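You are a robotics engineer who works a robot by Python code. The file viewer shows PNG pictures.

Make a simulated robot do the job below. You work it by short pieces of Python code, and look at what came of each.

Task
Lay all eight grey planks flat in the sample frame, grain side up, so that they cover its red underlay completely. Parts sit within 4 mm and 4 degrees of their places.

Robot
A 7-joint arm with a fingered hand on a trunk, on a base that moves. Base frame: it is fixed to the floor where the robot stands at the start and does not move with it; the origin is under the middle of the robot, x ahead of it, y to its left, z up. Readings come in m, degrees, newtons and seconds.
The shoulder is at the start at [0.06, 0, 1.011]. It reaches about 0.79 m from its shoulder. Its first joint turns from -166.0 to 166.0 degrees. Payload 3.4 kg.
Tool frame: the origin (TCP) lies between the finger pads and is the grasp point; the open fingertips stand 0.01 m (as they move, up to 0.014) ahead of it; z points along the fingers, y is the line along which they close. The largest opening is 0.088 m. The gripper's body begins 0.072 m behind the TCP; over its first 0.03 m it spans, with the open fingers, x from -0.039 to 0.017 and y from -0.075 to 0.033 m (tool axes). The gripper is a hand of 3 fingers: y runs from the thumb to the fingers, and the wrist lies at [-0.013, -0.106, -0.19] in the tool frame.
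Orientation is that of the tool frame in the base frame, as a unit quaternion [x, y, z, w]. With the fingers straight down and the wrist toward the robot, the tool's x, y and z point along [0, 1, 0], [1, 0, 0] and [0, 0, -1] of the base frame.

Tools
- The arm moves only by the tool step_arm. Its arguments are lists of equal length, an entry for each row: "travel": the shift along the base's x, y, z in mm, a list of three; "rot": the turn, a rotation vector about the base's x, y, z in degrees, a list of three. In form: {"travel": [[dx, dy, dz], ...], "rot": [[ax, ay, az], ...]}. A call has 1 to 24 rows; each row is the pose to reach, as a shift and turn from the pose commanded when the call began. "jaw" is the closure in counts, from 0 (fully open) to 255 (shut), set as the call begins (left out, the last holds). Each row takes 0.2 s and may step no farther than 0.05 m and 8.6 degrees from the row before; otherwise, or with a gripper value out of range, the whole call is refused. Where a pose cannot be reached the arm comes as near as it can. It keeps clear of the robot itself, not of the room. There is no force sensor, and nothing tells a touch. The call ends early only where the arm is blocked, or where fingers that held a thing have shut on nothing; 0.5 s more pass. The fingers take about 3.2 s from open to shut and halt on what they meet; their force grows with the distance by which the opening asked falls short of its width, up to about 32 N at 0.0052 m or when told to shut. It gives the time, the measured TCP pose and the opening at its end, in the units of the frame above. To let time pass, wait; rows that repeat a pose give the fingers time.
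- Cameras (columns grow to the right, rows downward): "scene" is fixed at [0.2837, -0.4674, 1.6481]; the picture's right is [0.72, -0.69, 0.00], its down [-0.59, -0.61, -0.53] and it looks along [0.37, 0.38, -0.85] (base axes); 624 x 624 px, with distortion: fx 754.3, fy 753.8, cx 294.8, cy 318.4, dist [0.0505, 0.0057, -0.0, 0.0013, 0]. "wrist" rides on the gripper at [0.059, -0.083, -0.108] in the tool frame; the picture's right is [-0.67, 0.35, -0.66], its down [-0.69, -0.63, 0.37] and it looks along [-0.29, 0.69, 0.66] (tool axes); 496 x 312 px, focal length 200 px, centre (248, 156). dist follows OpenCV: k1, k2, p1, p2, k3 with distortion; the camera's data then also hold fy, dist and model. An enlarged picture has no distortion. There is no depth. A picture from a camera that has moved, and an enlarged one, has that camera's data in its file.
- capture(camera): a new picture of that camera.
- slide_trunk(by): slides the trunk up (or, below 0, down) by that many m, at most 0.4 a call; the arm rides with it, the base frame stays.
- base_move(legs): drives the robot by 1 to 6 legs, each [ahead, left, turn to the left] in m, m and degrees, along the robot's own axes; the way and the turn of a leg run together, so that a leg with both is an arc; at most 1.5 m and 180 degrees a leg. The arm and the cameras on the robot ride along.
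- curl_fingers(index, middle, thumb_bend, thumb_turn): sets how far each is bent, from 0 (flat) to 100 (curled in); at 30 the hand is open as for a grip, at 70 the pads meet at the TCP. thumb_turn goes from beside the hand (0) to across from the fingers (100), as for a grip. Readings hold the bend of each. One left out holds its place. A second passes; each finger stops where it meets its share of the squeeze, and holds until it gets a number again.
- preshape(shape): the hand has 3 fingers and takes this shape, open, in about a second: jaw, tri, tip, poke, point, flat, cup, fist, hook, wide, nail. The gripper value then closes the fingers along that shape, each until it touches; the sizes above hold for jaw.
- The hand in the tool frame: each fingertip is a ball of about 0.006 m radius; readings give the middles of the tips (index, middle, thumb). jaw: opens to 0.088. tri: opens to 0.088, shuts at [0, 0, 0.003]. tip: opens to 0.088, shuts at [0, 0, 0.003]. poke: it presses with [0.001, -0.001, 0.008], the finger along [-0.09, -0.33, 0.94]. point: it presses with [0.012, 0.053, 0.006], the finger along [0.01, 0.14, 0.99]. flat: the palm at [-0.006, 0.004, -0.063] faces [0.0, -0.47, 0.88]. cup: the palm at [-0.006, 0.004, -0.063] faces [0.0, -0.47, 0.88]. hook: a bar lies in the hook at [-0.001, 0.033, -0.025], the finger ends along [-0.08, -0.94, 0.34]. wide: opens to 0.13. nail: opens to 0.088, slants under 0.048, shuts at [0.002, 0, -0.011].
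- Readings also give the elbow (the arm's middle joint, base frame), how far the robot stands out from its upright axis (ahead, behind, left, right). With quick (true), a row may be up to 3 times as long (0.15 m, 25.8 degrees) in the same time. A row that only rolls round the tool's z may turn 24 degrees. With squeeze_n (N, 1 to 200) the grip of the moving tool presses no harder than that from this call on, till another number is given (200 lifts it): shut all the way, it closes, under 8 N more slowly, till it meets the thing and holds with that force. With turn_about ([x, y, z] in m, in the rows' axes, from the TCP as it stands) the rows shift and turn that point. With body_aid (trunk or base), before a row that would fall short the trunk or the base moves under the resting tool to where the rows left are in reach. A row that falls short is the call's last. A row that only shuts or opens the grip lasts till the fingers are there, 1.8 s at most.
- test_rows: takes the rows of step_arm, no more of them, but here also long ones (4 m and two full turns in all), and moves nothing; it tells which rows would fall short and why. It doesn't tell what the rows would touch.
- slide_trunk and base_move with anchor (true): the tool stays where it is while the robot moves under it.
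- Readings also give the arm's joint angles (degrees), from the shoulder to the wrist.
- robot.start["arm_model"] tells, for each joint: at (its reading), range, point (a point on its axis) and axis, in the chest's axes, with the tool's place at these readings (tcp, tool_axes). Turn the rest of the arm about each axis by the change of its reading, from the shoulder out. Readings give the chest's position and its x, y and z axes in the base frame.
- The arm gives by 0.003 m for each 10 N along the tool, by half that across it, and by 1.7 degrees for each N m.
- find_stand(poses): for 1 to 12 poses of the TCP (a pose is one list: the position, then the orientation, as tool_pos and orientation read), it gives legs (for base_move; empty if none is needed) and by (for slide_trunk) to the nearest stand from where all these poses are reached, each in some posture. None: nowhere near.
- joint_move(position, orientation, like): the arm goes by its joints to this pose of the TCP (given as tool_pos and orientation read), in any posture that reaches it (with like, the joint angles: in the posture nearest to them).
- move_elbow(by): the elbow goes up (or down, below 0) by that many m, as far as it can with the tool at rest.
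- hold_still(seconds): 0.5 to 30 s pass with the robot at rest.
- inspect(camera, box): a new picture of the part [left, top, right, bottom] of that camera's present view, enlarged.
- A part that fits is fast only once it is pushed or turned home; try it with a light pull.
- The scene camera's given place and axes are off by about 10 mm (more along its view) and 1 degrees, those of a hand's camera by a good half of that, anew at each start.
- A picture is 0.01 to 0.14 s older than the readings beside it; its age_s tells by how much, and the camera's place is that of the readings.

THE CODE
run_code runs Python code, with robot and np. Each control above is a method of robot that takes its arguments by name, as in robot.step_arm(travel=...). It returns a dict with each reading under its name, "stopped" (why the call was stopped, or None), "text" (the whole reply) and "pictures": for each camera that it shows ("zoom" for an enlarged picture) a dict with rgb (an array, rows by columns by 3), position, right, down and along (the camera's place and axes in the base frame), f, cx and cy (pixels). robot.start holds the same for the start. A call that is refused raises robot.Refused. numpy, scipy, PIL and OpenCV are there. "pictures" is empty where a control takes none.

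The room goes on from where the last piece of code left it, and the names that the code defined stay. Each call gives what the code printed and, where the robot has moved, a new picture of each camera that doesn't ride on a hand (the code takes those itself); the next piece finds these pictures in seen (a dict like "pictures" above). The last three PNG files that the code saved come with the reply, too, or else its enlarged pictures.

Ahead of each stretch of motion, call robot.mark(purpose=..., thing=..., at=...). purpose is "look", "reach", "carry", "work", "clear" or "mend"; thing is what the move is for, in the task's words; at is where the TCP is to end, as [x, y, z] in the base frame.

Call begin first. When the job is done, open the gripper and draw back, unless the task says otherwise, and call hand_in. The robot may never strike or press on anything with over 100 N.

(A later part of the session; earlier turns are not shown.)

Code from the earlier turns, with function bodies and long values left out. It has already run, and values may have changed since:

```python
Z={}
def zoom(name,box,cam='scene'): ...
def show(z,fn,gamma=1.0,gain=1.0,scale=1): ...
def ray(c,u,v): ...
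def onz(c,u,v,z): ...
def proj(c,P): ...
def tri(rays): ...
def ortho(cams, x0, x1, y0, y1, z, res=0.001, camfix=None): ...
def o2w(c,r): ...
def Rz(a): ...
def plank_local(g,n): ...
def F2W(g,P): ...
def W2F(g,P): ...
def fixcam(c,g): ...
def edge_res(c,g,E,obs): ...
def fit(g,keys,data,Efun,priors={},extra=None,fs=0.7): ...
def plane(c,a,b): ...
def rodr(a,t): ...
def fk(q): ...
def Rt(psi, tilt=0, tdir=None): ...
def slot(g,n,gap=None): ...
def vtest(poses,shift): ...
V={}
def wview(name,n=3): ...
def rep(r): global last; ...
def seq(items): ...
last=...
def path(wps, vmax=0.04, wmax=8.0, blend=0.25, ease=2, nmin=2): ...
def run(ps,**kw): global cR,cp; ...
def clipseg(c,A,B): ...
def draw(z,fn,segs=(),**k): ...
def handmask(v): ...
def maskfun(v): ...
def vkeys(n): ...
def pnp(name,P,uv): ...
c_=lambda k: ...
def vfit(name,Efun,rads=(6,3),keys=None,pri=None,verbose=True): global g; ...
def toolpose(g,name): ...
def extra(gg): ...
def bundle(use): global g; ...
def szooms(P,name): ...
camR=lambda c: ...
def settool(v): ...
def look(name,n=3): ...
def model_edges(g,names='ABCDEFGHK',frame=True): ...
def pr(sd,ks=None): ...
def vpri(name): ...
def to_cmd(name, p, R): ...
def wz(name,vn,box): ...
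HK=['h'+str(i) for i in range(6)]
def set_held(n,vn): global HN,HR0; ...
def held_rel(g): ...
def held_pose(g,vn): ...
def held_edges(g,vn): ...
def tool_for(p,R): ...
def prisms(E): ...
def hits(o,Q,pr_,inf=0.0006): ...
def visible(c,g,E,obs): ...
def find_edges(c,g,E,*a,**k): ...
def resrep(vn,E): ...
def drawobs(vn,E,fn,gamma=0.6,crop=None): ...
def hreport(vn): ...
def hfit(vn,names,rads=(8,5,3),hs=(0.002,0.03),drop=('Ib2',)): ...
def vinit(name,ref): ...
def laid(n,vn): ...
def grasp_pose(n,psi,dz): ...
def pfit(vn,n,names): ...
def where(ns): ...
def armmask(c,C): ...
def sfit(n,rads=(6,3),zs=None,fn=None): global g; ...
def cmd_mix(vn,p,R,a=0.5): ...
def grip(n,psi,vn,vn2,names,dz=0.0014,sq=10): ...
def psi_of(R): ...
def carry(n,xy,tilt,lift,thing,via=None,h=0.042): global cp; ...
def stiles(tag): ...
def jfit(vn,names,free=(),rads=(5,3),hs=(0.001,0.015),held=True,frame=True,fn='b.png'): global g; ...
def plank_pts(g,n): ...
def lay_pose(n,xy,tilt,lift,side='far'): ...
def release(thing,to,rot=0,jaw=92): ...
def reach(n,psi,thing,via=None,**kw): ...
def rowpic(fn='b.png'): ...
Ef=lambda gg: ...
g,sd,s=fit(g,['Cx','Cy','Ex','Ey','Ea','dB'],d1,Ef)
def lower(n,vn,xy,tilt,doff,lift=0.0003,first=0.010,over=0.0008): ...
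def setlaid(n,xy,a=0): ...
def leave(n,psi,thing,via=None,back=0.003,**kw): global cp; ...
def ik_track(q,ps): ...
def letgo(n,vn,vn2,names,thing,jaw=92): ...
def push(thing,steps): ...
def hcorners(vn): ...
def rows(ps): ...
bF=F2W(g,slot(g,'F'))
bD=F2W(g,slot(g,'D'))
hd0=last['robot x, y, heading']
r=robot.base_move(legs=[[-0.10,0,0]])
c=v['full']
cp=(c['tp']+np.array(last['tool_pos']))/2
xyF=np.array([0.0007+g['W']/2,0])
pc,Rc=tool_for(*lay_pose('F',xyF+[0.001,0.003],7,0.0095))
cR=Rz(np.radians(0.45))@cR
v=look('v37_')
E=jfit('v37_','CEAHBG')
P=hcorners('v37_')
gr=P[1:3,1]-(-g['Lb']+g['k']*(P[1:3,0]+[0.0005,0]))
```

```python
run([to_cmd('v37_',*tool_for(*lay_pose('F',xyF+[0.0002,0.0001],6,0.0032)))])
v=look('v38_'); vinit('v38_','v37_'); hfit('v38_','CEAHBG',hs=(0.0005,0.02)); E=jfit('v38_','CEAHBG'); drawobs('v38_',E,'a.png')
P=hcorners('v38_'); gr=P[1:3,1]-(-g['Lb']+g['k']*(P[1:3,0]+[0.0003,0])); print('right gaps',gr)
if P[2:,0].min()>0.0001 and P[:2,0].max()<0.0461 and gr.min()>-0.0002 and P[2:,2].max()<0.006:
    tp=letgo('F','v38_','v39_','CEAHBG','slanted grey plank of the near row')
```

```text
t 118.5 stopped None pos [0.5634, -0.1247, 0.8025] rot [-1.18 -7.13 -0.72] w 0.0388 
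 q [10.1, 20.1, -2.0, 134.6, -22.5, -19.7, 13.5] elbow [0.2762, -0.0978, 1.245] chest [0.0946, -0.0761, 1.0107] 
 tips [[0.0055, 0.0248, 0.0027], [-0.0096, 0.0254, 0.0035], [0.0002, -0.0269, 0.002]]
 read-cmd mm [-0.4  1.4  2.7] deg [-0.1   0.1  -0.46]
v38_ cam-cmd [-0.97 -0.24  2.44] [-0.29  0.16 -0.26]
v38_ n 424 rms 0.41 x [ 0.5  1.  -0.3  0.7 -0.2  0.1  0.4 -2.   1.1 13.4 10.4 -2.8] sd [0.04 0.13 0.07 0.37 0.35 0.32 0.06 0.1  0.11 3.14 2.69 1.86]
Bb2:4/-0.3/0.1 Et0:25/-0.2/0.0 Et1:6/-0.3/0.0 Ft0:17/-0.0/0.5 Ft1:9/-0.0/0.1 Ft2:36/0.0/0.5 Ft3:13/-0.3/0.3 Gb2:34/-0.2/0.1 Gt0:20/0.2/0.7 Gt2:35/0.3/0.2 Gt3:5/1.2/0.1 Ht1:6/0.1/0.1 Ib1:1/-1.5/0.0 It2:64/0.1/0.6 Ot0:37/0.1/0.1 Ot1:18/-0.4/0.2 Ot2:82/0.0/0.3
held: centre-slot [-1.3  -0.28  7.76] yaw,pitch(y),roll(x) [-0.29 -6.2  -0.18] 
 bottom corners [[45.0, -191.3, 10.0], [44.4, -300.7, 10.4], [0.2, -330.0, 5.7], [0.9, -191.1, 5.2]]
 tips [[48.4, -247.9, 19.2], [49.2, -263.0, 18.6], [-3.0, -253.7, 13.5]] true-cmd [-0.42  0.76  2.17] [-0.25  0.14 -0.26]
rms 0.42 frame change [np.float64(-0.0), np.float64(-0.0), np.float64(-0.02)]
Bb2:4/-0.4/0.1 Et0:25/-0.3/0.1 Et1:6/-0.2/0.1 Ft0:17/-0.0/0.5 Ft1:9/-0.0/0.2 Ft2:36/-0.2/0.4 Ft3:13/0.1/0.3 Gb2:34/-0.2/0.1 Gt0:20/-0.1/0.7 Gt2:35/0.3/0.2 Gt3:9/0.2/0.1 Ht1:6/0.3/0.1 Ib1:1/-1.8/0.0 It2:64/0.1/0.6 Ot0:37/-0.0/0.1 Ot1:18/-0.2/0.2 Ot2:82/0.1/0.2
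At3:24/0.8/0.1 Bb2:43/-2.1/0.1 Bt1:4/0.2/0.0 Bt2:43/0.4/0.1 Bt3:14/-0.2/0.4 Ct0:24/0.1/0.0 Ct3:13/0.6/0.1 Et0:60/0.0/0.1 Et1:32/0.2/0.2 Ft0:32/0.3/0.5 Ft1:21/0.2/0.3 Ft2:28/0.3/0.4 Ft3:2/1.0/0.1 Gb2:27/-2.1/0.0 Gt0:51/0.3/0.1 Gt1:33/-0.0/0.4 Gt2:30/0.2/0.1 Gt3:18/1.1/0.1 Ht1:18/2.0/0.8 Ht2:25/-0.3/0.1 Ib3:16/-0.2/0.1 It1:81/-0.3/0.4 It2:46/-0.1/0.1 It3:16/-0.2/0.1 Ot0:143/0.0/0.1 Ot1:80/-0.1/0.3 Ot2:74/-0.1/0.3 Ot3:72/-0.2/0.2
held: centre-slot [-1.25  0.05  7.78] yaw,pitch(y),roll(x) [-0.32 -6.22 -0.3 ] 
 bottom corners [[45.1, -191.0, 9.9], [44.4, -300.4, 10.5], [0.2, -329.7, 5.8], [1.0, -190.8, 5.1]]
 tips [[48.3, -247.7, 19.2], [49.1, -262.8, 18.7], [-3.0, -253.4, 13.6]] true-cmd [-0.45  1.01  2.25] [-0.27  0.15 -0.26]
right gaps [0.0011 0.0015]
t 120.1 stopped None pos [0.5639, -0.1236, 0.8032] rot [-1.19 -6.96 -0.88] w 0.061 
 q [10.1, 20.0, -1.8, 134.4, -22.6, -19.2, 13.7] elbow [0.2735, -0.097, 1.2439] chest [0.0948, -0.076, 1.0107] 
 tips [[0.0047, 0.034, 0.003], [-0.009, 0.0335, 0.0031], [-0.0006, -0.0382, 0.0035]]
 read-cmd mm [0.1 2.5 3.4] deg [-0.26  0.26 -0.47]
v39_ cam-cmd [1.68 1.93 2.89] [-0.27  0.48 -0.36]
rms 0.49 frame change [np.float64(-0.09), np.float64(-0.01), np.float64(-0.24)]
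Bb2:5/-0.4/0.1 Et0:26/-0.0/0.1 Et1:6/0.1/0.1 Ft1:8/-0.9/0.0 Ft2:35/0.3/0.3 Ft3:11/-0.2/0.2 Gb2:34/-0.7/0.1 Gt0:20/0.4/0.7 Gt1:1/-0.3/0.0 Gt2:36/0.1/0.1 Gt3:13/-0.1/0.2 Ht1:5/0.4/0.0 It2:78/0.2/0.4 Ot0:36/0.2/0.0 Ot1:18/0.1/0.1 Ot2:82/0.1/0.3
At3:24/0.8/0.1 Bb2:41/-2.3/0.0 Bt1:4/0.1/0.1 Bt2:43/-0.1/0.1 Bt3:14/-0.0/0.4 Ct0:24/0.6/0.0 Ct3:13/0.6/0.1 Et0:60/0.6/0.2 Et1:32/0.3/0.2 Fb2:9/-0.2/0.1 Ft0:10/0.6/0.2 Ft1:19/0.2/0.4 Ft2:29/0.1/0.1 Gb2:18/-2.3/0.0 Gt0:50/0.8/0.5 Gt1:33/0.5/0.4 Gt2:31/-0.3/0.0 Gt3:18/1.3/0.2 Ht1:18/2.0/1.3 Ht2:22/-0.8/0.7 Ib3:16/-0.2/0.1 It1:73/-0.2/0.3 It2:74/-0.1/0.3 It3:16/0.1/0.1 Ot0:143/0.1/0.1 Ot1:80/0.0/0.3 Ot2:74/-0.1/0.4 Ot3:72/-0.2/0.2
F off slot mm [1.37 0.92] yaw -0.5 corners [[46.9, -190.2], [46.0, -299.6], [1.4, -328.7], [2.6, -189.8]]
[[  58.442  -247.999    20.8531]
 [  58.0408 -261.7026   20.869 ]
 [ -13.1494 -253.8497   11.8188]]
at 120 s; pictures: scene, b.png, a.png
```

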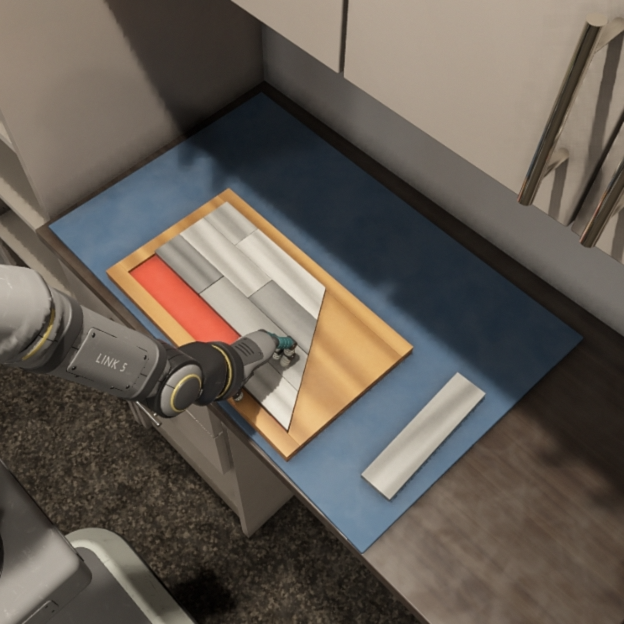

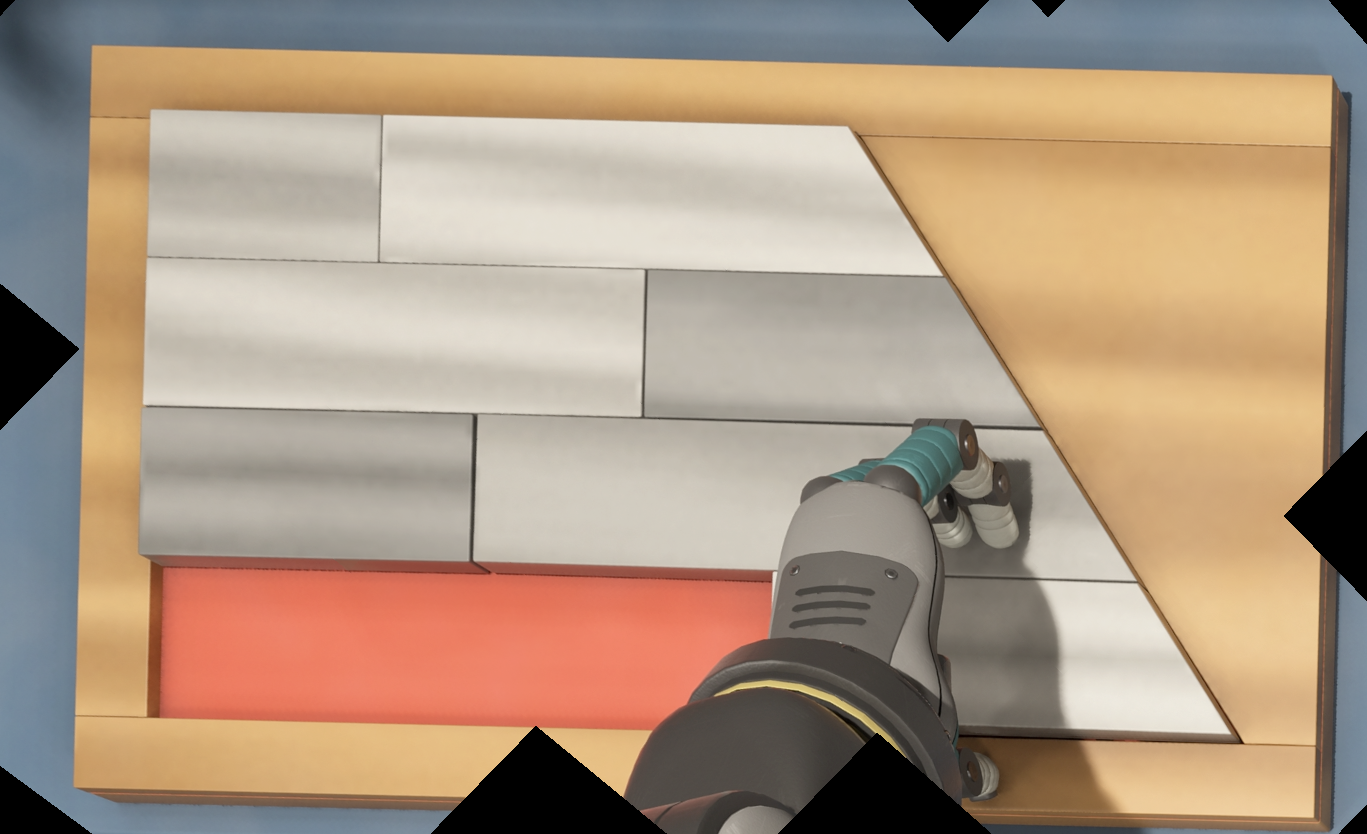

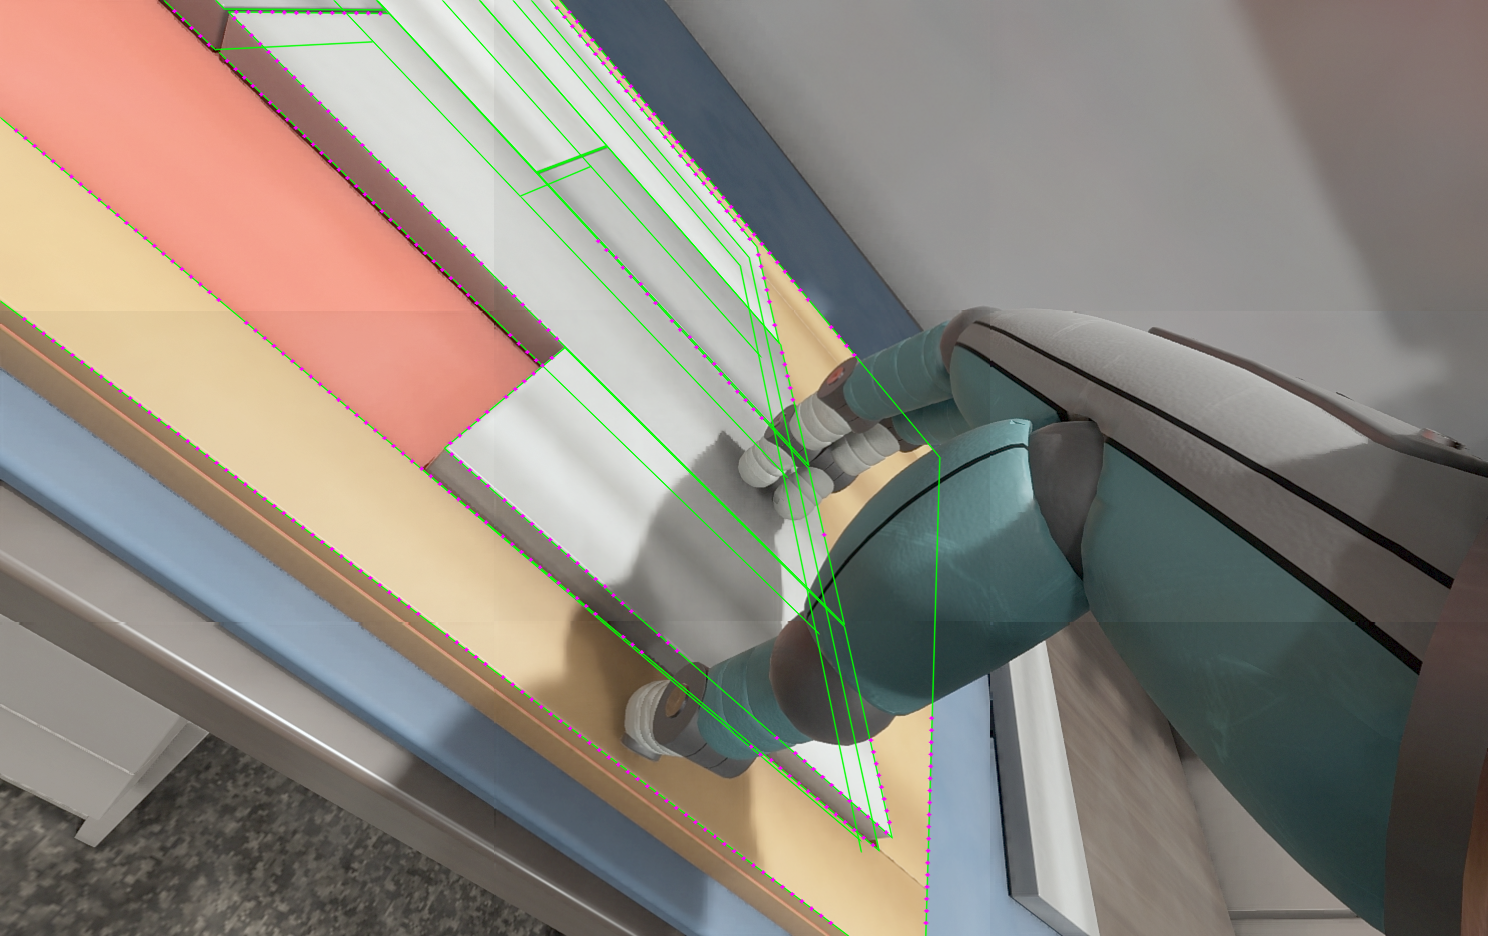

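```python
leave('D',np.degrees(g['Da']),'longest grey plank',back=0.0)
v=look('v40_'); sfit('D');sfit('F');where('F'); E=pfit('v40_','D','D'); drawobs('v40_',E,'a.png'); rowpic()
```

```text
t 123.5 stopped None pos [0.6645, -0.3172, 0.7966] rot [-87.94   0.35   0.22] w 0.0561 
 q [-17.2, 74.7, -63.9, 68.3, 31.8, 49.9, 61.0] elbow [0.4076, -0.0299, 1.0648] chest [0.0954, -0.0761, 1.0106] 
 tips [[0.0047, 0.034, 0.003], [-0.009, 0.0335, 0.0031], [-0.0004, -0.0343, 0.002]]
 read-cmd mm [ 1.5 -0.3  0.4] deg [ 0.22  0.35 -0.26]
v40_ cam-cmd [ 0.65  1.37 -1.44] [ 0.24  0.34 -0.21]
sfit D change [-0.    0.02] 0.01 n 290 rms 0.5 ['Db1', 'Dt0', 'Dt1', 'Dt2', 'Dt3']
sfit F change [0.05 0.02] 0.08 n 247 rms 0.39 ['Fb2', 'Ft1', 'Ft2', 'Ft3']
F off slot mm [1.42 0.94] yaw -0.42 corners [[46.9, -190.1], [46.1, -299.5], [1.6, -328.7], [2.6, -189.8]]
v40_ n 188 rms 0.9 x [-0.3 -1.9  0.9  0.  -0.2 -0.5] sd [0.13 0.03 0.05 0.49 0.45 0.37]
Db2:47/-0.4/0.9 Dt0:37/-0.2/0.1 Dt1:12/-0.0/0.1 Dt2:51/-0.0/0.5 Dt3:13/-5.0/0.5 Ot1:22/-0.2/0.9
true-cmd [ 0.37 -0.56 -0.56] [ 0.24  0.32 -0.24] D in tool [[93.0, 20.7, 12.7], [-96.2, 21.5, 13.8], [-96.4, -22.8, 14.0], [92.8, -23.6, 12.9]]
at 123 s; pictures: scene, a.png, b.png
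```

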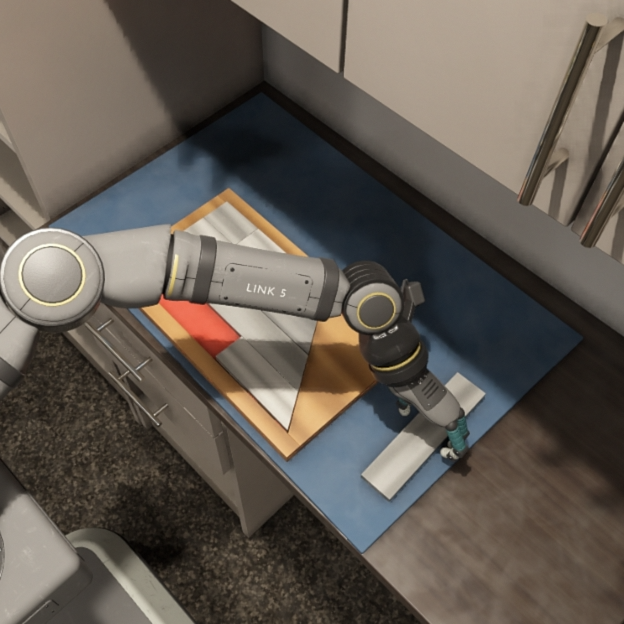

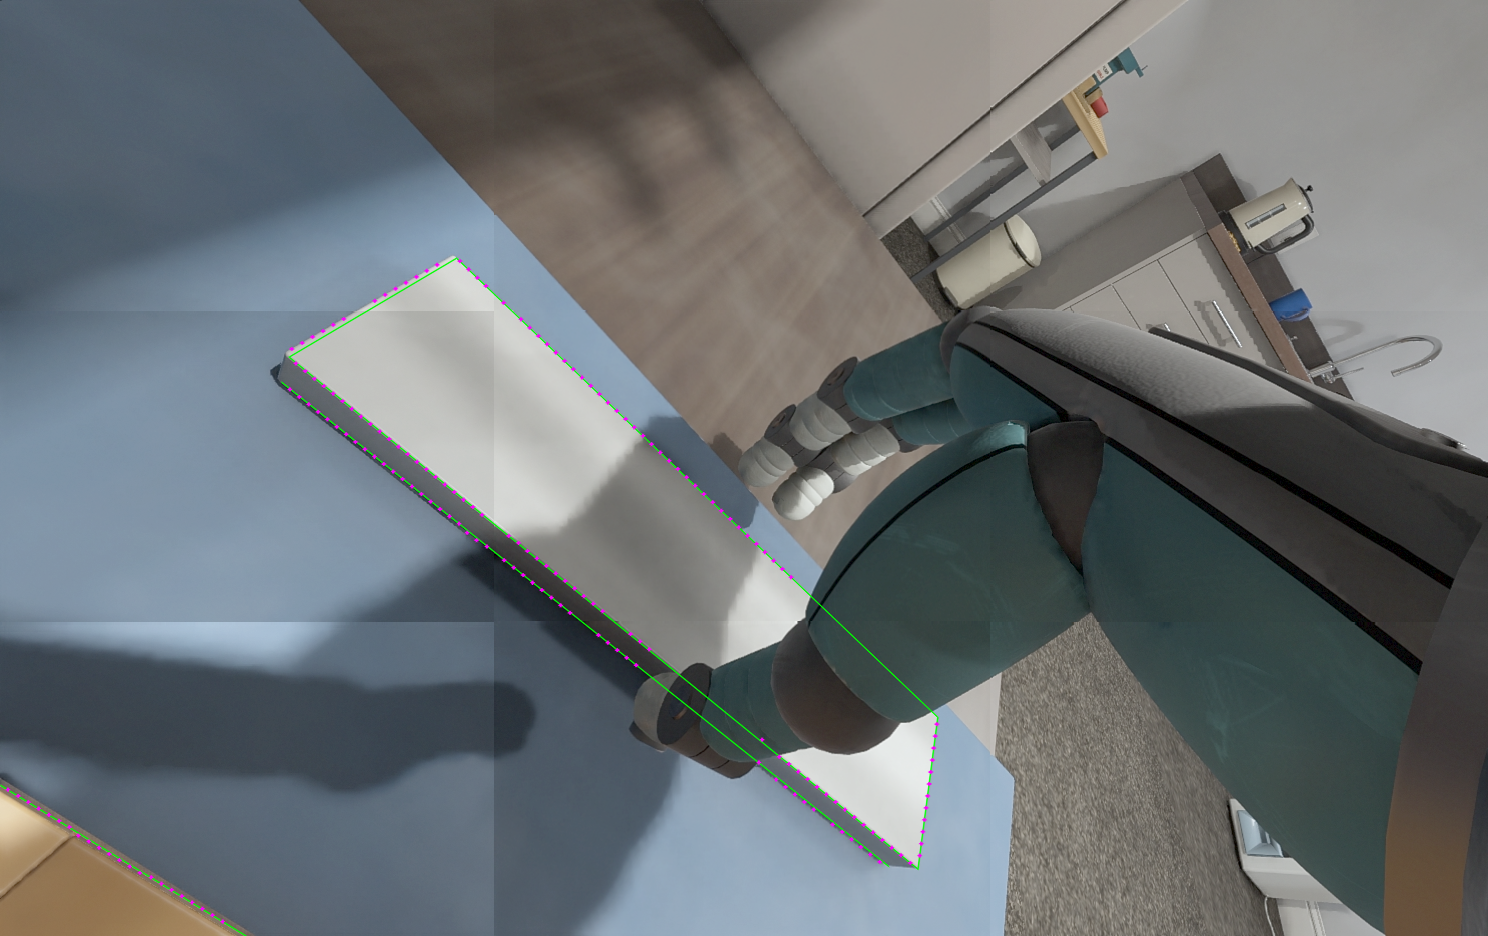

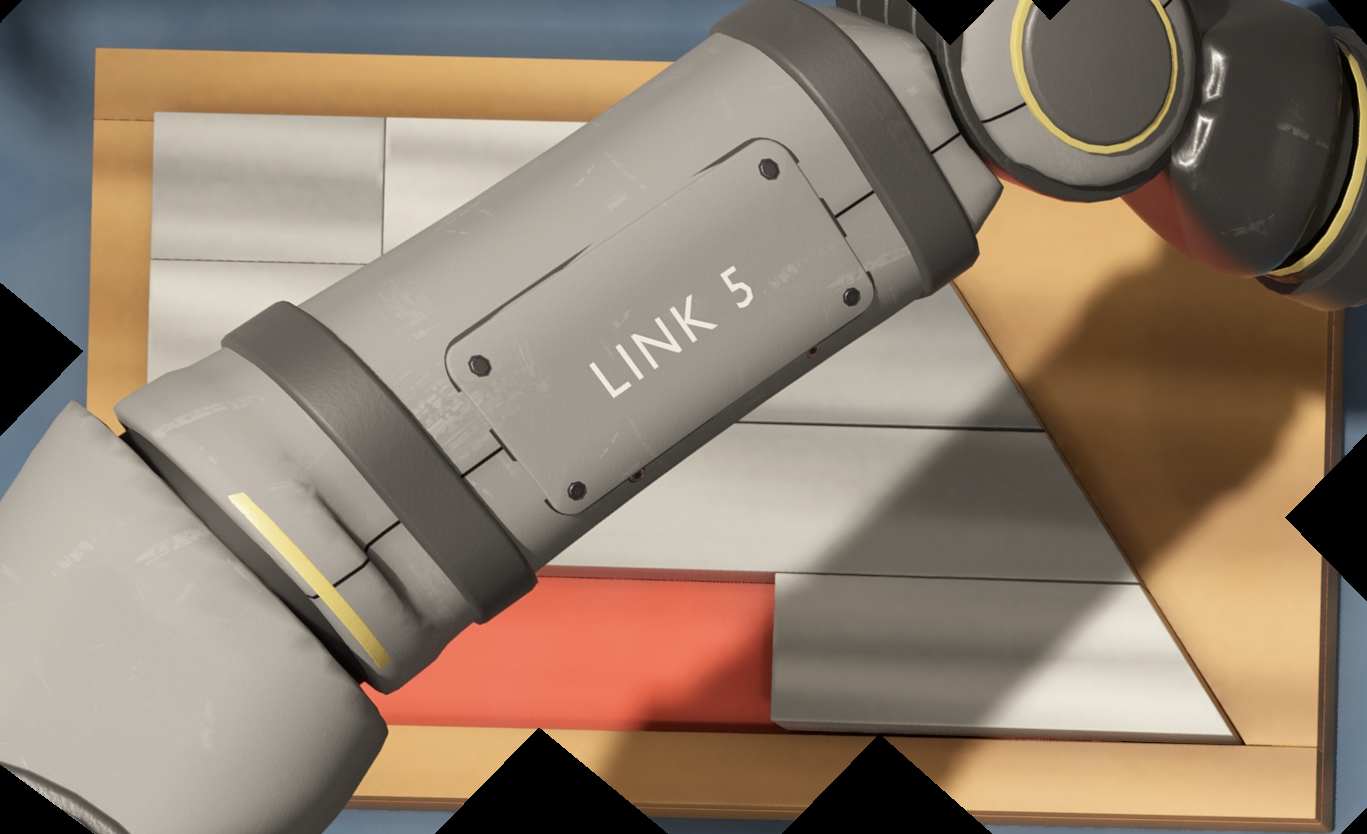

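```python
gs=dict(g); v=V['v40_']; Ef=lambda gg:model_edges(gg,'D',False)
for rad in (7,3):
    E=Ef(g); d1=[d for d in [(c,{k:q for k,q in find_edges(c,g,E,rad,mask=maskfun(v),step=8).items() if k[1]=='t'}) for c in v['tiles']]+[(Z[k],{k2:q for k2,q in find_edges(Z[k],g,E,3,step=6).items() if k2[1]=='t'}) for k in('sD0','sD1')] if d[1]]
    g,sd,s=fit(g,vkeys('v40_')+['Dx','Dy','Da','DL'],d1,Ef,priors=vpri('v40_'),fs=rad/3)
    print((s.x*1000).round(2),np.sqrt(np.mean(s.fun**2)))
V['_']={'data':d1[:-2]};resrep('_',Ef(g));V['_']={'data':d1[-2:]};resrep('_',Ef(g));del V['_']
pt,R_=toolpose(g,'v40_');print((pt-cp)*1000,((plank_pts(g,'D')-pt)@R_*1000).round(1).tolist())
```

```text
[   -0.95    -2.17     0.45    -0.24    -0.48    -0.67   661.64  -316.49 -1530.1    189.22] 0.6422661522564368
[   -0.96    -2.16     0.47    -0.27    -0.49    -0.62   661.64  -316.48 -1530.03   189.23] 0.5846019811959279
Dt0:53/0.3/0.1 Dt1:18/-0.3/0.0 Dt2:78/-0.1/0.6 Dt3:19/-0.3/0.2
Dt0:163/0.2/0.6 Dt1:36/0.0/0.2 Dt2:130/0.3/0.3 Dt3:33/0.2/0.0
[-0.312  -0.7945 -0.9698] [[93.8, 20.5, 12.4], [-95.5, 21.3, 13.3], [-95.7, -23.0, 13.5], [93.6, -23.8, 12.5]]
at 123 s; pictures: none, as the robot has not moved
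```

```python
run(path([cmd_mix('v40_',*grasp_pose('D',np.degrees(g['Da']),0.0021),a=0.8)],vmax=0.008))
run([(cp,cR)],jaw=255,squeeze_n=10)
look('v41_'); vinit('v41_','v40_')
Ef=lambda gg:model_edges(gg,'D',False)
vfit('v41_',Ef,rads=(12,6,3),keys=vkeys('v41_')+['Dx','Dy','Da'],pri=vpri('v41_')); resrep('v41_',Ef(g)); set_held('D','v41_'); print([g[k] for k in HK])
assert 0.033<last['width']<0.047 and g['h2']<0.0033
xyD=np.array([0.0014+g['W']/2,-0.0012-g['DL']/2])
carry('D',xyD+[0,0.003],6,0.0145,'longest grey plank',h=0.044)
v=look('v42_'); hfit('v42_','CEAHBGF',rads=(12,7,4)); E=jfit('v42_','CEAHBGF',free='F'); drawobs('v42_',E,'a.png')
```

```text
t 124.4 stopped None pos [0.6635, -0.3164, 0.7857] rot [-87.48  -0.    -0.11] w 0.0561 
 q [-17.6, 75.6, -63.3, 69.2, 32.0, 48.0, 61.3] elbow [0.4099, -0.0283, 1.0614] chest [0.0953, -0.0761, 1.0106] 
 tips [[0.0047, 0.034, 0.003], [-0.009, 0.0335, 0.0031], [-0.0004, -0.0343, 0.002]]
 read-cmd mm [ 0.1 -0.1  0.5] deg [0.04 0.21 0.01]
t 126.0 stopped None pos [0.6636, -0.3159, 0.7861] rot [-87.48   0.    -0.  ] w 0.0391 
 q [-17.6, 75.5, -63.3, 69.2, 32.1, 48.0, 61.2] elbow [0.4102, -0.0258, 1.0604] chest [0.0953, -0.076, 1.0106] 
 tips [[0.0058, 0.0258, 0.0032], [-0.0098, 0.0266, 0.0032], [-0.0006, -0.0262, 0.0027]]
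 read-cmd mm [0.2 0.4 0.9] deg [0.15 0.22 0.01]
v41_ cam-cmd [-0.76  0.98  1.49] [0.11 0.11 0.22]
v41_ n 167 rms 0.59 x [    0.     -0.     -1.      0.1    -0.1    -0.    661.5  -314.5 -1528.7] sd [0.23 0.23 0.08 0.49 0.48 0.5  0.24 0.24 0.75]
Db2:52/-0.1/1.1 Dt0:28/-0.2/0.2 Dt1:12/-0.2/0.1 Dt2:56/0.1/0.6 Dt3:13/-0.0/0.1
[np.float64(-0.0010873453908643927), np.float64(-0.0008378410434651848), np.float64(0.0033059718967666115), 0, 0, 0]
Traceback (most recent call last):
  File "code62", line 7, in <module>
    assert 0.033<last['width']<0.047 and g['h2']<0.0033
           ^^^^^^^^^^^^^^^^^^^^^^^^^^^^^^^^^^^^^^^^^^^^
AssertionError
at 126 s; pictures: scene, 845_zoom.png, 846_zoom.png, 847_zoom.png
```

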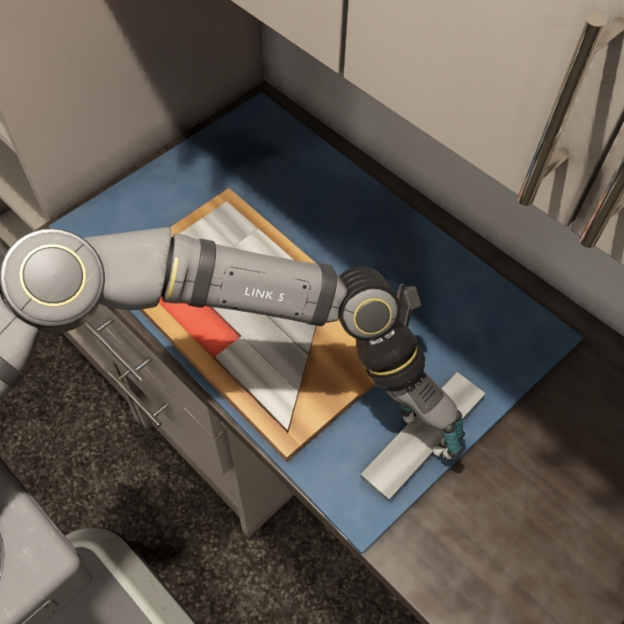

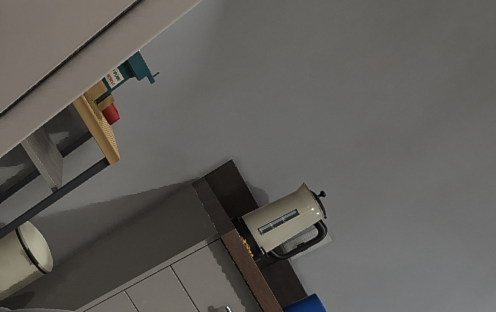

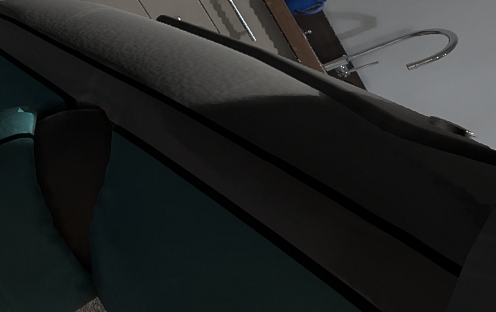

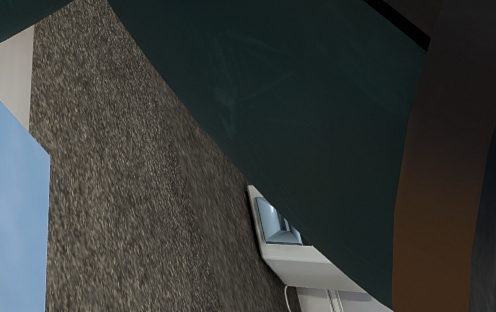

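```python
xyD=np.array([0.0014+g['W']/2,-0.0012-g['DL']/2])
robot.mark(purpose='carry',thing='longest grey plank',at=[float(x) for x in bD+[0,0,0.009]])
run([(cp+[0,0,z],cR) for z in (0.003,0.009,0.016)])
v=look('v42_'); vinit('v42_','v41_'); E=hfit('v42_','',rads=(10,6,3),drop=('Ib2',)); drawobs('v42_',E,'a.png'); print(held_rel(g))
```

```text
t 127.0 stopped None pos [0.6623, -0.3149, 0.8007] rot [-87.48  -0.    -0.11] w 0.0348 
 q [-18.0, 73.7, -64.0, 69.6, 31.3, 49.1, 60.5] elbow [0.406, -0.024, 1.0692] chest [0.0954, -0.0761, 1.0106] 
 tips [[0.0041, 0.0219, 0.0026], [-0.0103, 0.0231, 0.0036], [0.0005, -0.0235, 0.0018]]
 read-cmd mm [-1.1  1.4 -0.5] deg [0.04 0.21 0.01]
v42_ cam-cmd [-1.87 -0.36 -0.03] [0.11 0.19 0.05]
v42_ n 124 rms 0.7 x [  0.    0.2   0.    0.   -0.    0.2  -2.6  -1.5   3.  -20.4  -4.6 -18.6] sd [0.23 0.03 0.23 0.5  0.5  0.48 0.29 0.17 0.33 8.12 5.41 2.67]
Db2:55/-0.1/0.7 Dt0:9/-3.0/1.9 Dt1:7/0.5/2.0 Dt2:3/0.2/1.0 Dt3:13/0.5/1.9 Ot1:25/0.1/0.2
held: centre-slot [ 100.82 -345.47    5.35] yaw,pitch(y),roll(x) [-85.28  -1.17  -0.36] 
 bottom corners [[219.8, -455.4, 5.2], [31.2, -471.0, 6.4], [27.5, -426.8, 5.5], [216.1, -411.3, 4.3]]
 tips [[132.0, -463.8, 15.5], [117.7, -466.0, 14.5], [125.2, -418.8, 16.2]] true-cmd [-1.86 -0.15 -0.02] [0.11 0.19 0.06]
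(array([-0.0026, -0.0015,  0.003 ]), array([[ 0.0131,  0.9999,  0.0063],
       [ 0.9997, -0.0129, -0.0198],
       [-0.0197,  0.0066, -0.9998]]))
at 127 s; pictures: scene, a.png
```

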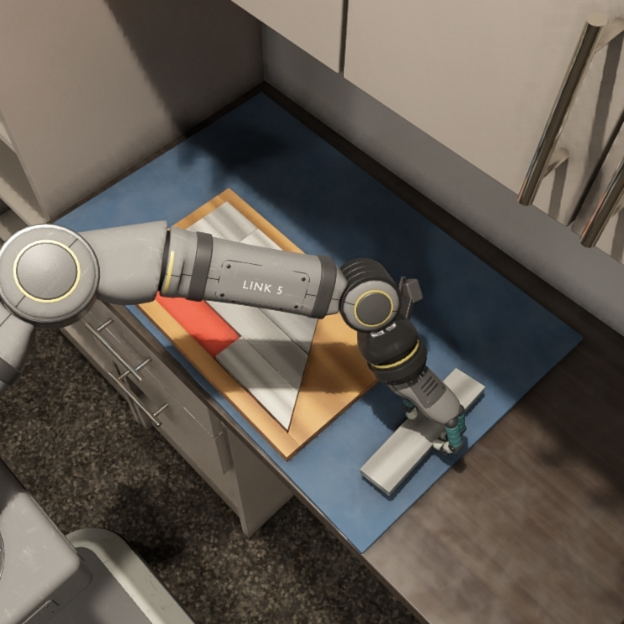

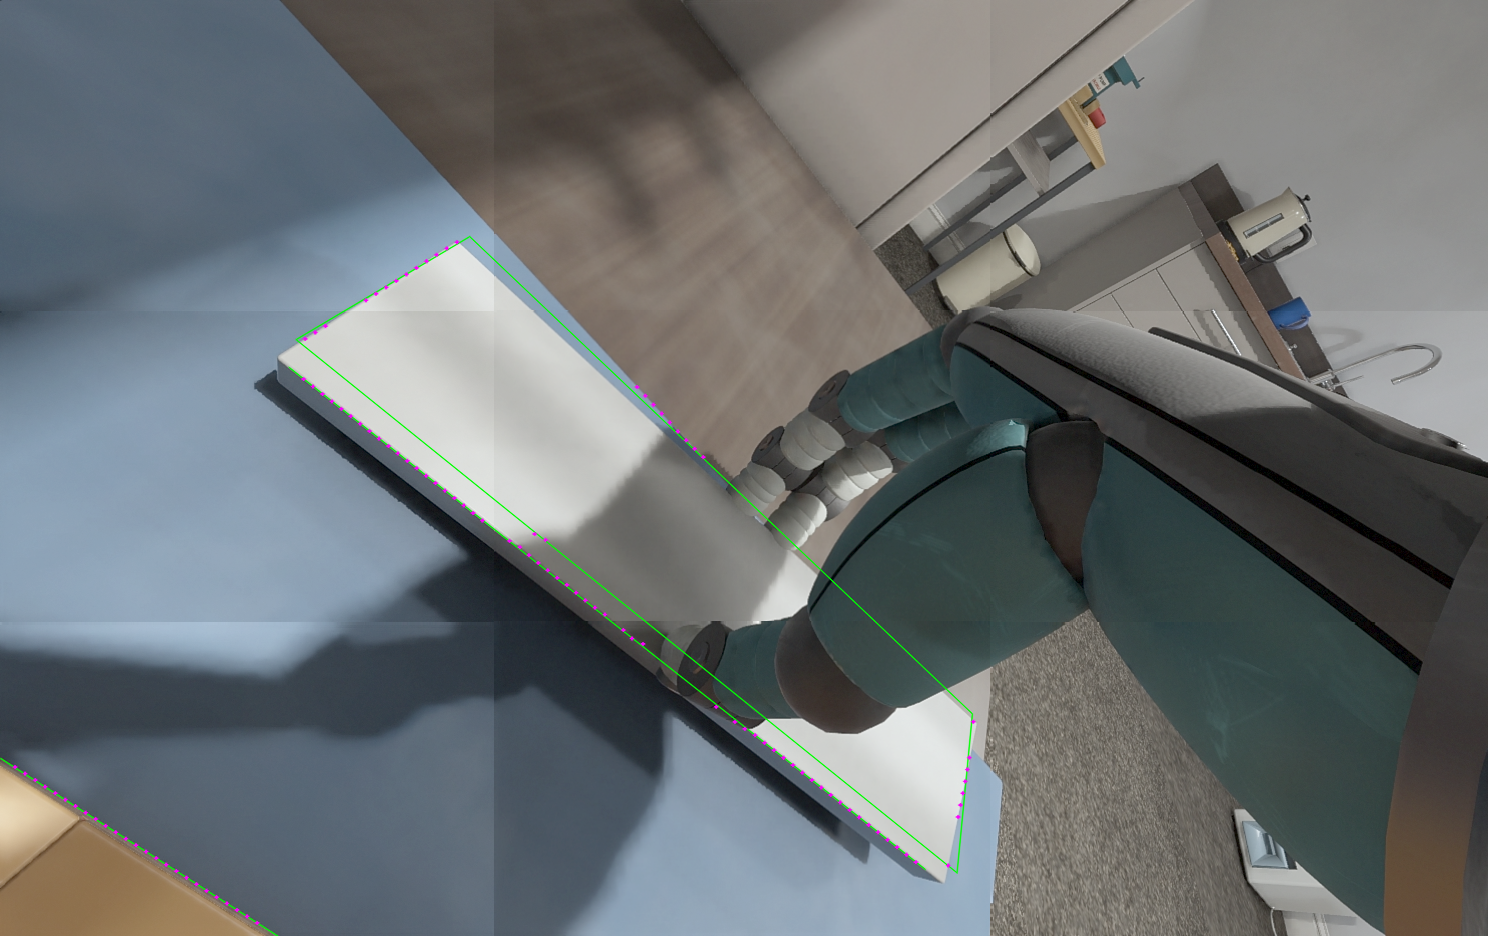

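```python
robot.mark(purpose='mend',thing='longest grey plank',at=[float(x) for x in cp-[0,0,0.018]])
run([(cp-[0,0,z],cR) for z in (0.007,0.012)])
run([(cp,cR)],jaw=92)
v=look('v43_'); sfit('D',rads=(16,8,3))
Ef=lambda gg:model_edges(gg,'D',False)
vfit('v43_',Ef,rads=(12,6,3),pri=vpri('v43_')); resrep('v43_',Ef(g)); drawobs('v43_',Ef(g),'a.png')
pt,R_=toolpose(g,'v43_');print((pt-cp)*1000,((plank_pts(g,'D')-pt)@R_*1000).round(1).tolist())
```

```text
t 128.0 stopped None pos [0.6632, -0.3149, 0.7907] rot [-87.48  -0.    -0.11] w 0.033 
 q [-17.7, 74.8, -63.3, 69.4, 31.6, 48.2, 61.1] elbow [0.4089, -0.0251, 1.0645] chest [0.0952, -0.0759, 1.0107] 
 tips [[0.0062, 0.0231, 0.0037], [-0.0091, 0.0232, 0.0029], [-0.0005, -0.023, 0.0008]]
 read-cmd mm [-0.2  1.4  1.5] deg [0.04 0.21 0.01]
t 129.4 stopped None pos [0.6631, -0.3156, 0.7896] rot [-87.48  -0.    -0.11] w 0.0572 
 q [-17.7, 75.0, -63.3, 69.3, 31.6, 48.2, 61.3] elbow [0.4061, -0.0251, 1.0636] chest [0.0953, -0.0761, 1.0106] 
 tips [[0.006, 0.0337, 0.003], [-0.0092, 0.0343, 0.0036], [0.0003, -0.0362, 0.0027]]
 read-cmd mm [-0.3  0.7  0.4] deg [0.04 0.21 0.01]
v43_ cam-cmd [ 0.84  1.12 -1.54] [0.13 0.11 0.21]
sfit D change [0.6  0.32] 1.02 n 285 rms 0.53 ['Db1', 'Dt0', 'Dt1', 'Dt2', 'Dt3']
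v43_ n 174 rms 0.91 x [-1.3 -1.4  1.3 -0.3 -0.1 -0.6] sd [0.06 0.05 0.07 0.49 0.45 0.38]
Db2:49/-0.2/1.0 Dt0:38/0.3/0.1 Dt1:12/0.2/0.1 Dt2:55/0.4/0.6 Dt3:14/-0.2/0.1
[-0.4969 -0.324  -0.2399] [[94.2, 18.5, 6.8], [-95.0, 20.9, 6.4], [-95.6, -23.4, 6.4], [93.6, -25.8, 6.8]]
at 129 s; pictures: scene, a.png
```

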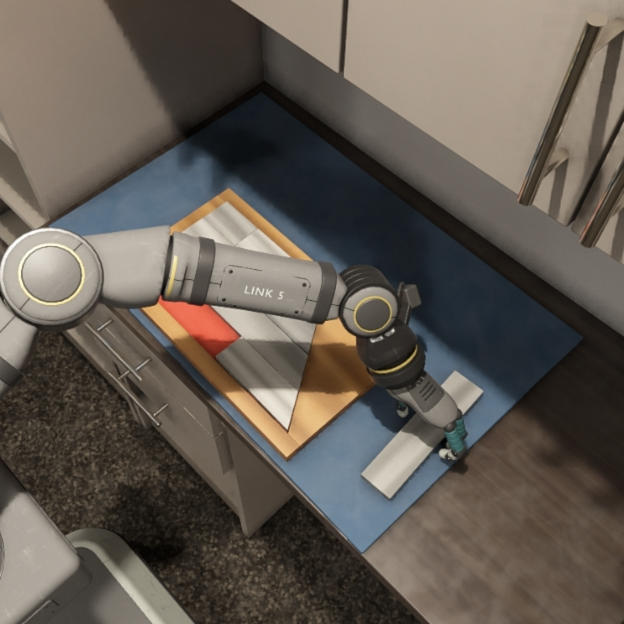

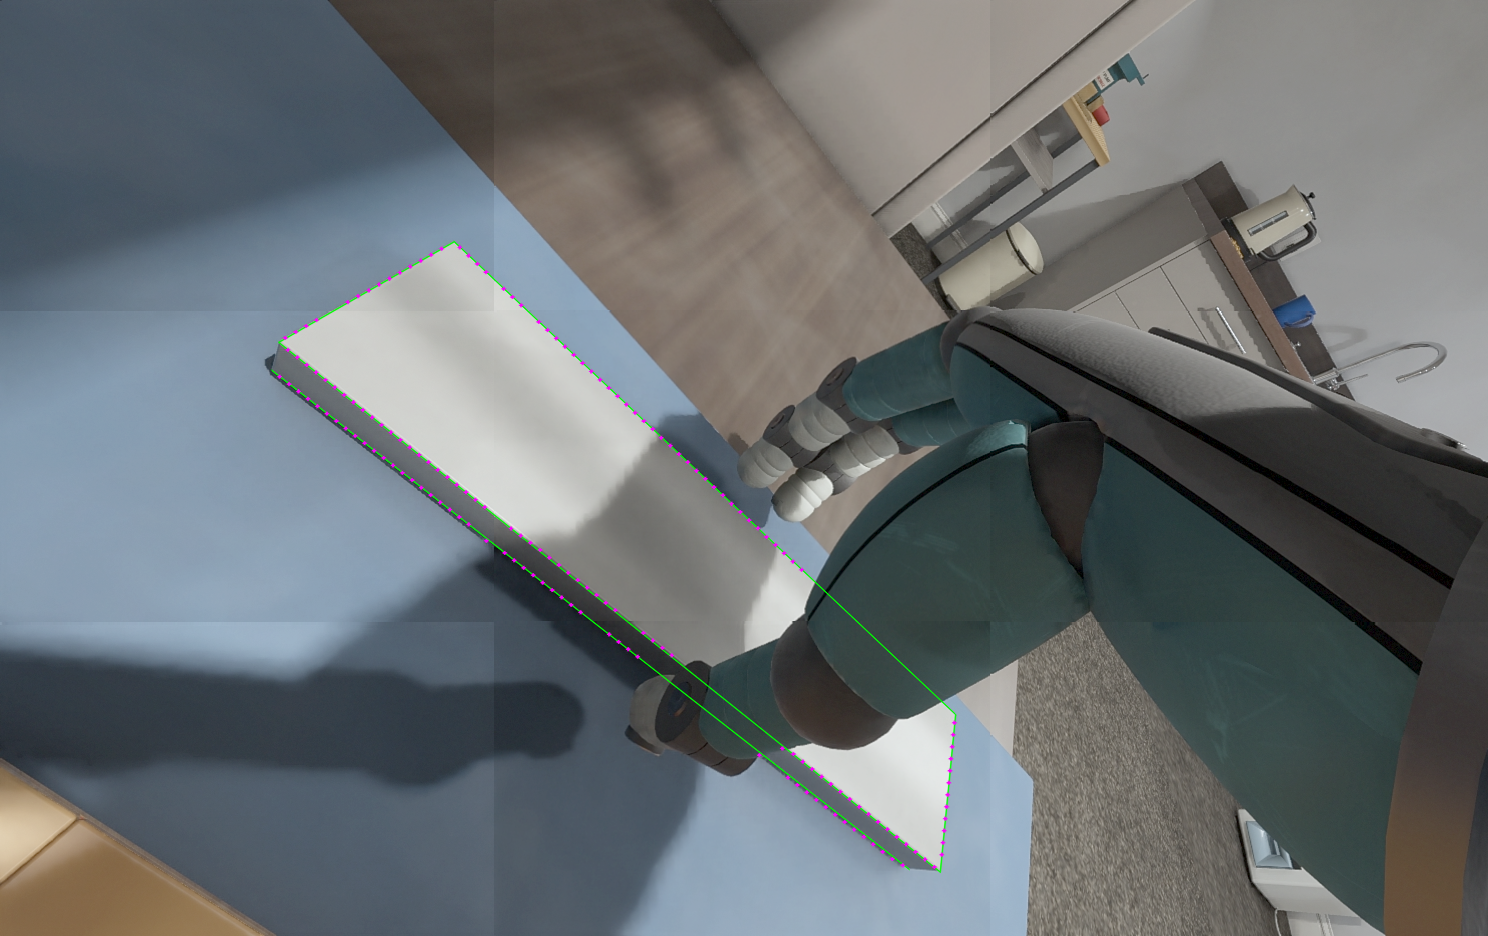

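```python
run(path([cmd_mix('v43_',*grasp_pose('D',np.degrees(g['Da']),0.0012),a=0.7)],vmax=0.008))
v=look('v44_'); vinit('v44_','v43_'); Ef=lambda gg:model_edges(gg,'D',False)
vfit('v44_',Ef,rads=(10,6,3),pri=vpri('v44_')); set_held('D','v44_'); print([g[k] for k in HK[:3]])
assert g['h2']<0.0021
run([(cp,cR)],jaw=255,squeeze_n=9)
look('v45_'); vinit('v45_','v44_')
vfit('v45_',Ef,rads=(12,6,3),keys=vkeys('v45_')+['Dx','Dy','Da'],pri=vpri('v45_')); resrep('v45_',Ef(g)); set_held('D','v45_'); print([g[k] for k in HK[:3]])
assert 0.033<last['width']<0.047 and g['h2']<0.0024
carry('D',xyD+[0,0.003],6,0.0145,'longest grey plank',h=0.044)
v=look('v46_'); hfit('v46_','CEAHBGF',rads=(12,7,4)); E=jfit('v46_','CEAHBGF',free='F'); drawobs('v46_',E,'a.png')
```

```text
t 130.5 stopped None pos [0.6639, -0.3144, 0.7838] rot [-86.91   0.35   0.11] w 0.0566 
 q [-17.3, 75.5, -62.7, 68.8, 31.7, 48.0, 61.0] elbow [0.4053, -0.0256, 1.0627] chest [0.0954, -0.0761, 1.0106] 
 tips [[0.006, 0.0337, 0.003], [-0.0092, 0.0343, 0.0036], [-0.0004, -0.035, 0.0039]]
 read-cmd mm [-0.1 -0.   0.1] deg [ 0.19  0.42 -0.22]
v44_ cam-cmd [-1.27  0.43  0.57] [ 0.21  0.3  -0.19]
v44_ n 170 rms 0.75 x [ 0.6 -1.  -0.7  0.2  0.2  0.4] sd [0.07 0.08 0.13 0.49 0.46 0.38]
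[np.float64(-0.0011043828885533061), np.float64(-0.0007679004498203167), np.float64(0.0012211343942338038)]
t 131.9 stopped None pos [0.664, -0.314, 0.7842] rot [-86.91   0.35   0.11] w 0.0396 
 q [-17.3, 75.5, -62.7, 68.8, 31.6, 48.1, 61.0] elbow [0.4053, -0.0256, 1.0627] chest [0.0954, -0.0761, 1.0106] 
 tips [[0.0053, 0.0253, 0.0029], [-0.01, 0.0263, 0.0018], [0.0003, -0.0276, 0.0017]]
 read-cmd mm [0.  0.4 0.5] deg [ 0.19  0.42 -0.22]
v45_ cam-cmd [-1.16  0.77  1.04] [ 0.23  0.29 -0.2 ]
v45_ n 165 rms 0.63 x [    0.     -0.     -1.2     0.1    -0.1    -0.    661.3  -312.6 -1517.8] sd [0.23 0.23 0.08 0.49 0.48 0.5  0.24 0.24 0.75]
Db2:51/-0.2/1.0 Dt0:26/-0.2/0.2 Dt1:12/-0.5/0.1 Dt2:56/0.1/0.7 Dt3:14/-0.2/0.1
[np.float64(-0.0014041876216580576), np.float64(-0.0010555427777532232), np.float64(0.0011774996072656228)]
t 136.6 stopped None pos [0.568, 0.0381, 0.812] rot [-1.57 -5.34 -0.72] w 0.039 
 q [-60.4, 27.0, -42.9, 129.7, 9.1, -8.6, 19.0] elbow [0.2417, 0.0365, 1.2331] chest [0.0943, -0.0734, 1.0119] 
 tips [[0.0053, 0.0253, 0.0029], [-0.01, 0.0263, 0.0018], [0.0003, -0.0276, 0.0017]]
 read-cmd mm [ 1.   1.3 -0.3] deg [-0.35  0.49 -0.22]
v46_ cam-cmd [ 1.17  0.42 -0.48] [-0.42  0.48 -0.11]
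v46_ n 475 rms 0.41 x [ 0.5  0.1  0.2 -0.  -0.9  0.2 -1.5 -1.5  1.2  2.7  3.4 -6.1] sd [0.04 0.05 0.07 0.32 0.37 0.25 0.11 0.08 0.11 2.65 1.9  1.15]
At3:5/1.2/0.0 Bt3:3/-0.3/0.7 Ct0:14/0.2/0.0 Ct3:4/0.9/0.2 Db2:54/-0.0/0.6 Dt0:26/-0.0/0.1 Dt1:11/0.0/0.2 Dt2:56/0.0/0.6 Dt3:13/-0.1/0.2 Et0:6/-0.0/0.0 Fb3:3/-0.2/0.2 Ft1:3/-0.5/0.0 Ft2:5/-0.1/0.1 Ft3:1/0.8/0.0 Gt0:4/0.3/0.0 Gt1:12/-0.5/0.1 Ht1:5/-0.0/0.2 It2:61/0.2/0.9 It3:3/-0.3/0.1 Ot0:25/0.2/0.1 Ot1:24/0.2/0.1 Ot2:75/-0.0/0.4 Ot3:50/-0.0/0.1
held: centre-slot [ 0.61  3.09 17.96] yaw,pitch(y),roll(x) [ 0.29 -5.42 -0.27] 
 bottom corners [[46.0, 2.3, 19.6], [46.9, -186.9, 20.5], [2.8, -187.1, 16.3], [1.9, 2.1, 15.5]]
 tips [[50.4, -85.6, 28.4], [51.2, -100.8, 29.7], [-2.4, -90.6, 24.6]] true-cmd [ 1.66  0.53 -0.28] [-0.42  0.43 -0.1 ]
rms 0.42 frame change [np.float64(0.01), np.float64(-0.0), np.float64(0.25)]
At3:5/1.2/0.1 Bt3:3/-0.5/0.7 Ct0:14/0.2/0.0 Ct3:4/0.7/0.2 Db2:54/-0.1/0.4 Dt0:27/-0.0/0.2 Dt1:11/0.1/0.3 Dt2:56/0.0/0.4 Dt3:13/-0.1/0.1 Et0:6/-0.1/0.0 Fb3:3/-0.1/0.2 Ft1:3/-0.6/0.0 Ft2:6/0.1/0.1 Ft3:1/0.7/0.0 Gt0:4/0.2/0.0 Gt1:12/-0.6/0.1 Ht1:5/-0.1/0.2 It2:61/0.3/0.8 It3:3/-0.2/0.1 Ot0:25/0.2/0.1 Ot1:24/0.2/0.1 Ot2:76/-0.0/0.3 Ot3:50/-0.0/0.1
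At3:24/0.7/0.2 Bt1:4/0.2/0.0 Bt3:10/-0.2/0.4 Ct0:24/0.3/0.0 Ct3:13/0.6/0.1 Db1:16/-0.3/0.3 Dt0:47/1.5/1.1 Dt1:16/0.2/0.1 Dt2:39/0.3/0.5 Et0:60/0.3/0.1 Et1:32/0.2/0.2 Fb2:26/-2.1/0.2 Ft1:19/0.3/0.3 Ft2:51/0.2/0.2 Ft3:16/0.3/0.1 Gb2:2/-0.1/0.0 Gt0:51/0.6/0.1 Gt1:33/0.2/0.4 Gt2:2/0.3/0.1 Gt3:14/1.1/0.2 Ht1:18/2.0/1.4 Ht2:25/-0.6/0.1 It1:77/-0.3/0.3 It2:82/-0.5/0.7 Ot0:143/0.0/0.1 Ot1:80/-0.0/0.4 Ot2:71/0.2/0.3 Ot3:48/0.1/0.2
F off slot mm [1.36 0.91] yaw -0.47 corners [[46.9, -190.2], [46.0, -299.6], [1.4, -328.8], [2.6, -189.8]]
held: centre-slot [ 0.56  3.03 18.01] yaw,pitch(y),roll(x) [ 0.32 -5.25 -0.21] 
 bottom corners [[45.9, 2.3, 19.7], [46.9, -186.9, 20.4], [2.7, -187.2, 16.4], [1.8, 2.0, 15.7]]
 tips [[50.4, -85.6, 28.4], [51.2, -100.9, 29.8], [-2.4, -90.6, 24.7]] true-cmd [ 1.69  0.53 -0.27] [-0.42  0.44 -0.09]
at 137 s; pictures: scene, b.png, a.png
```

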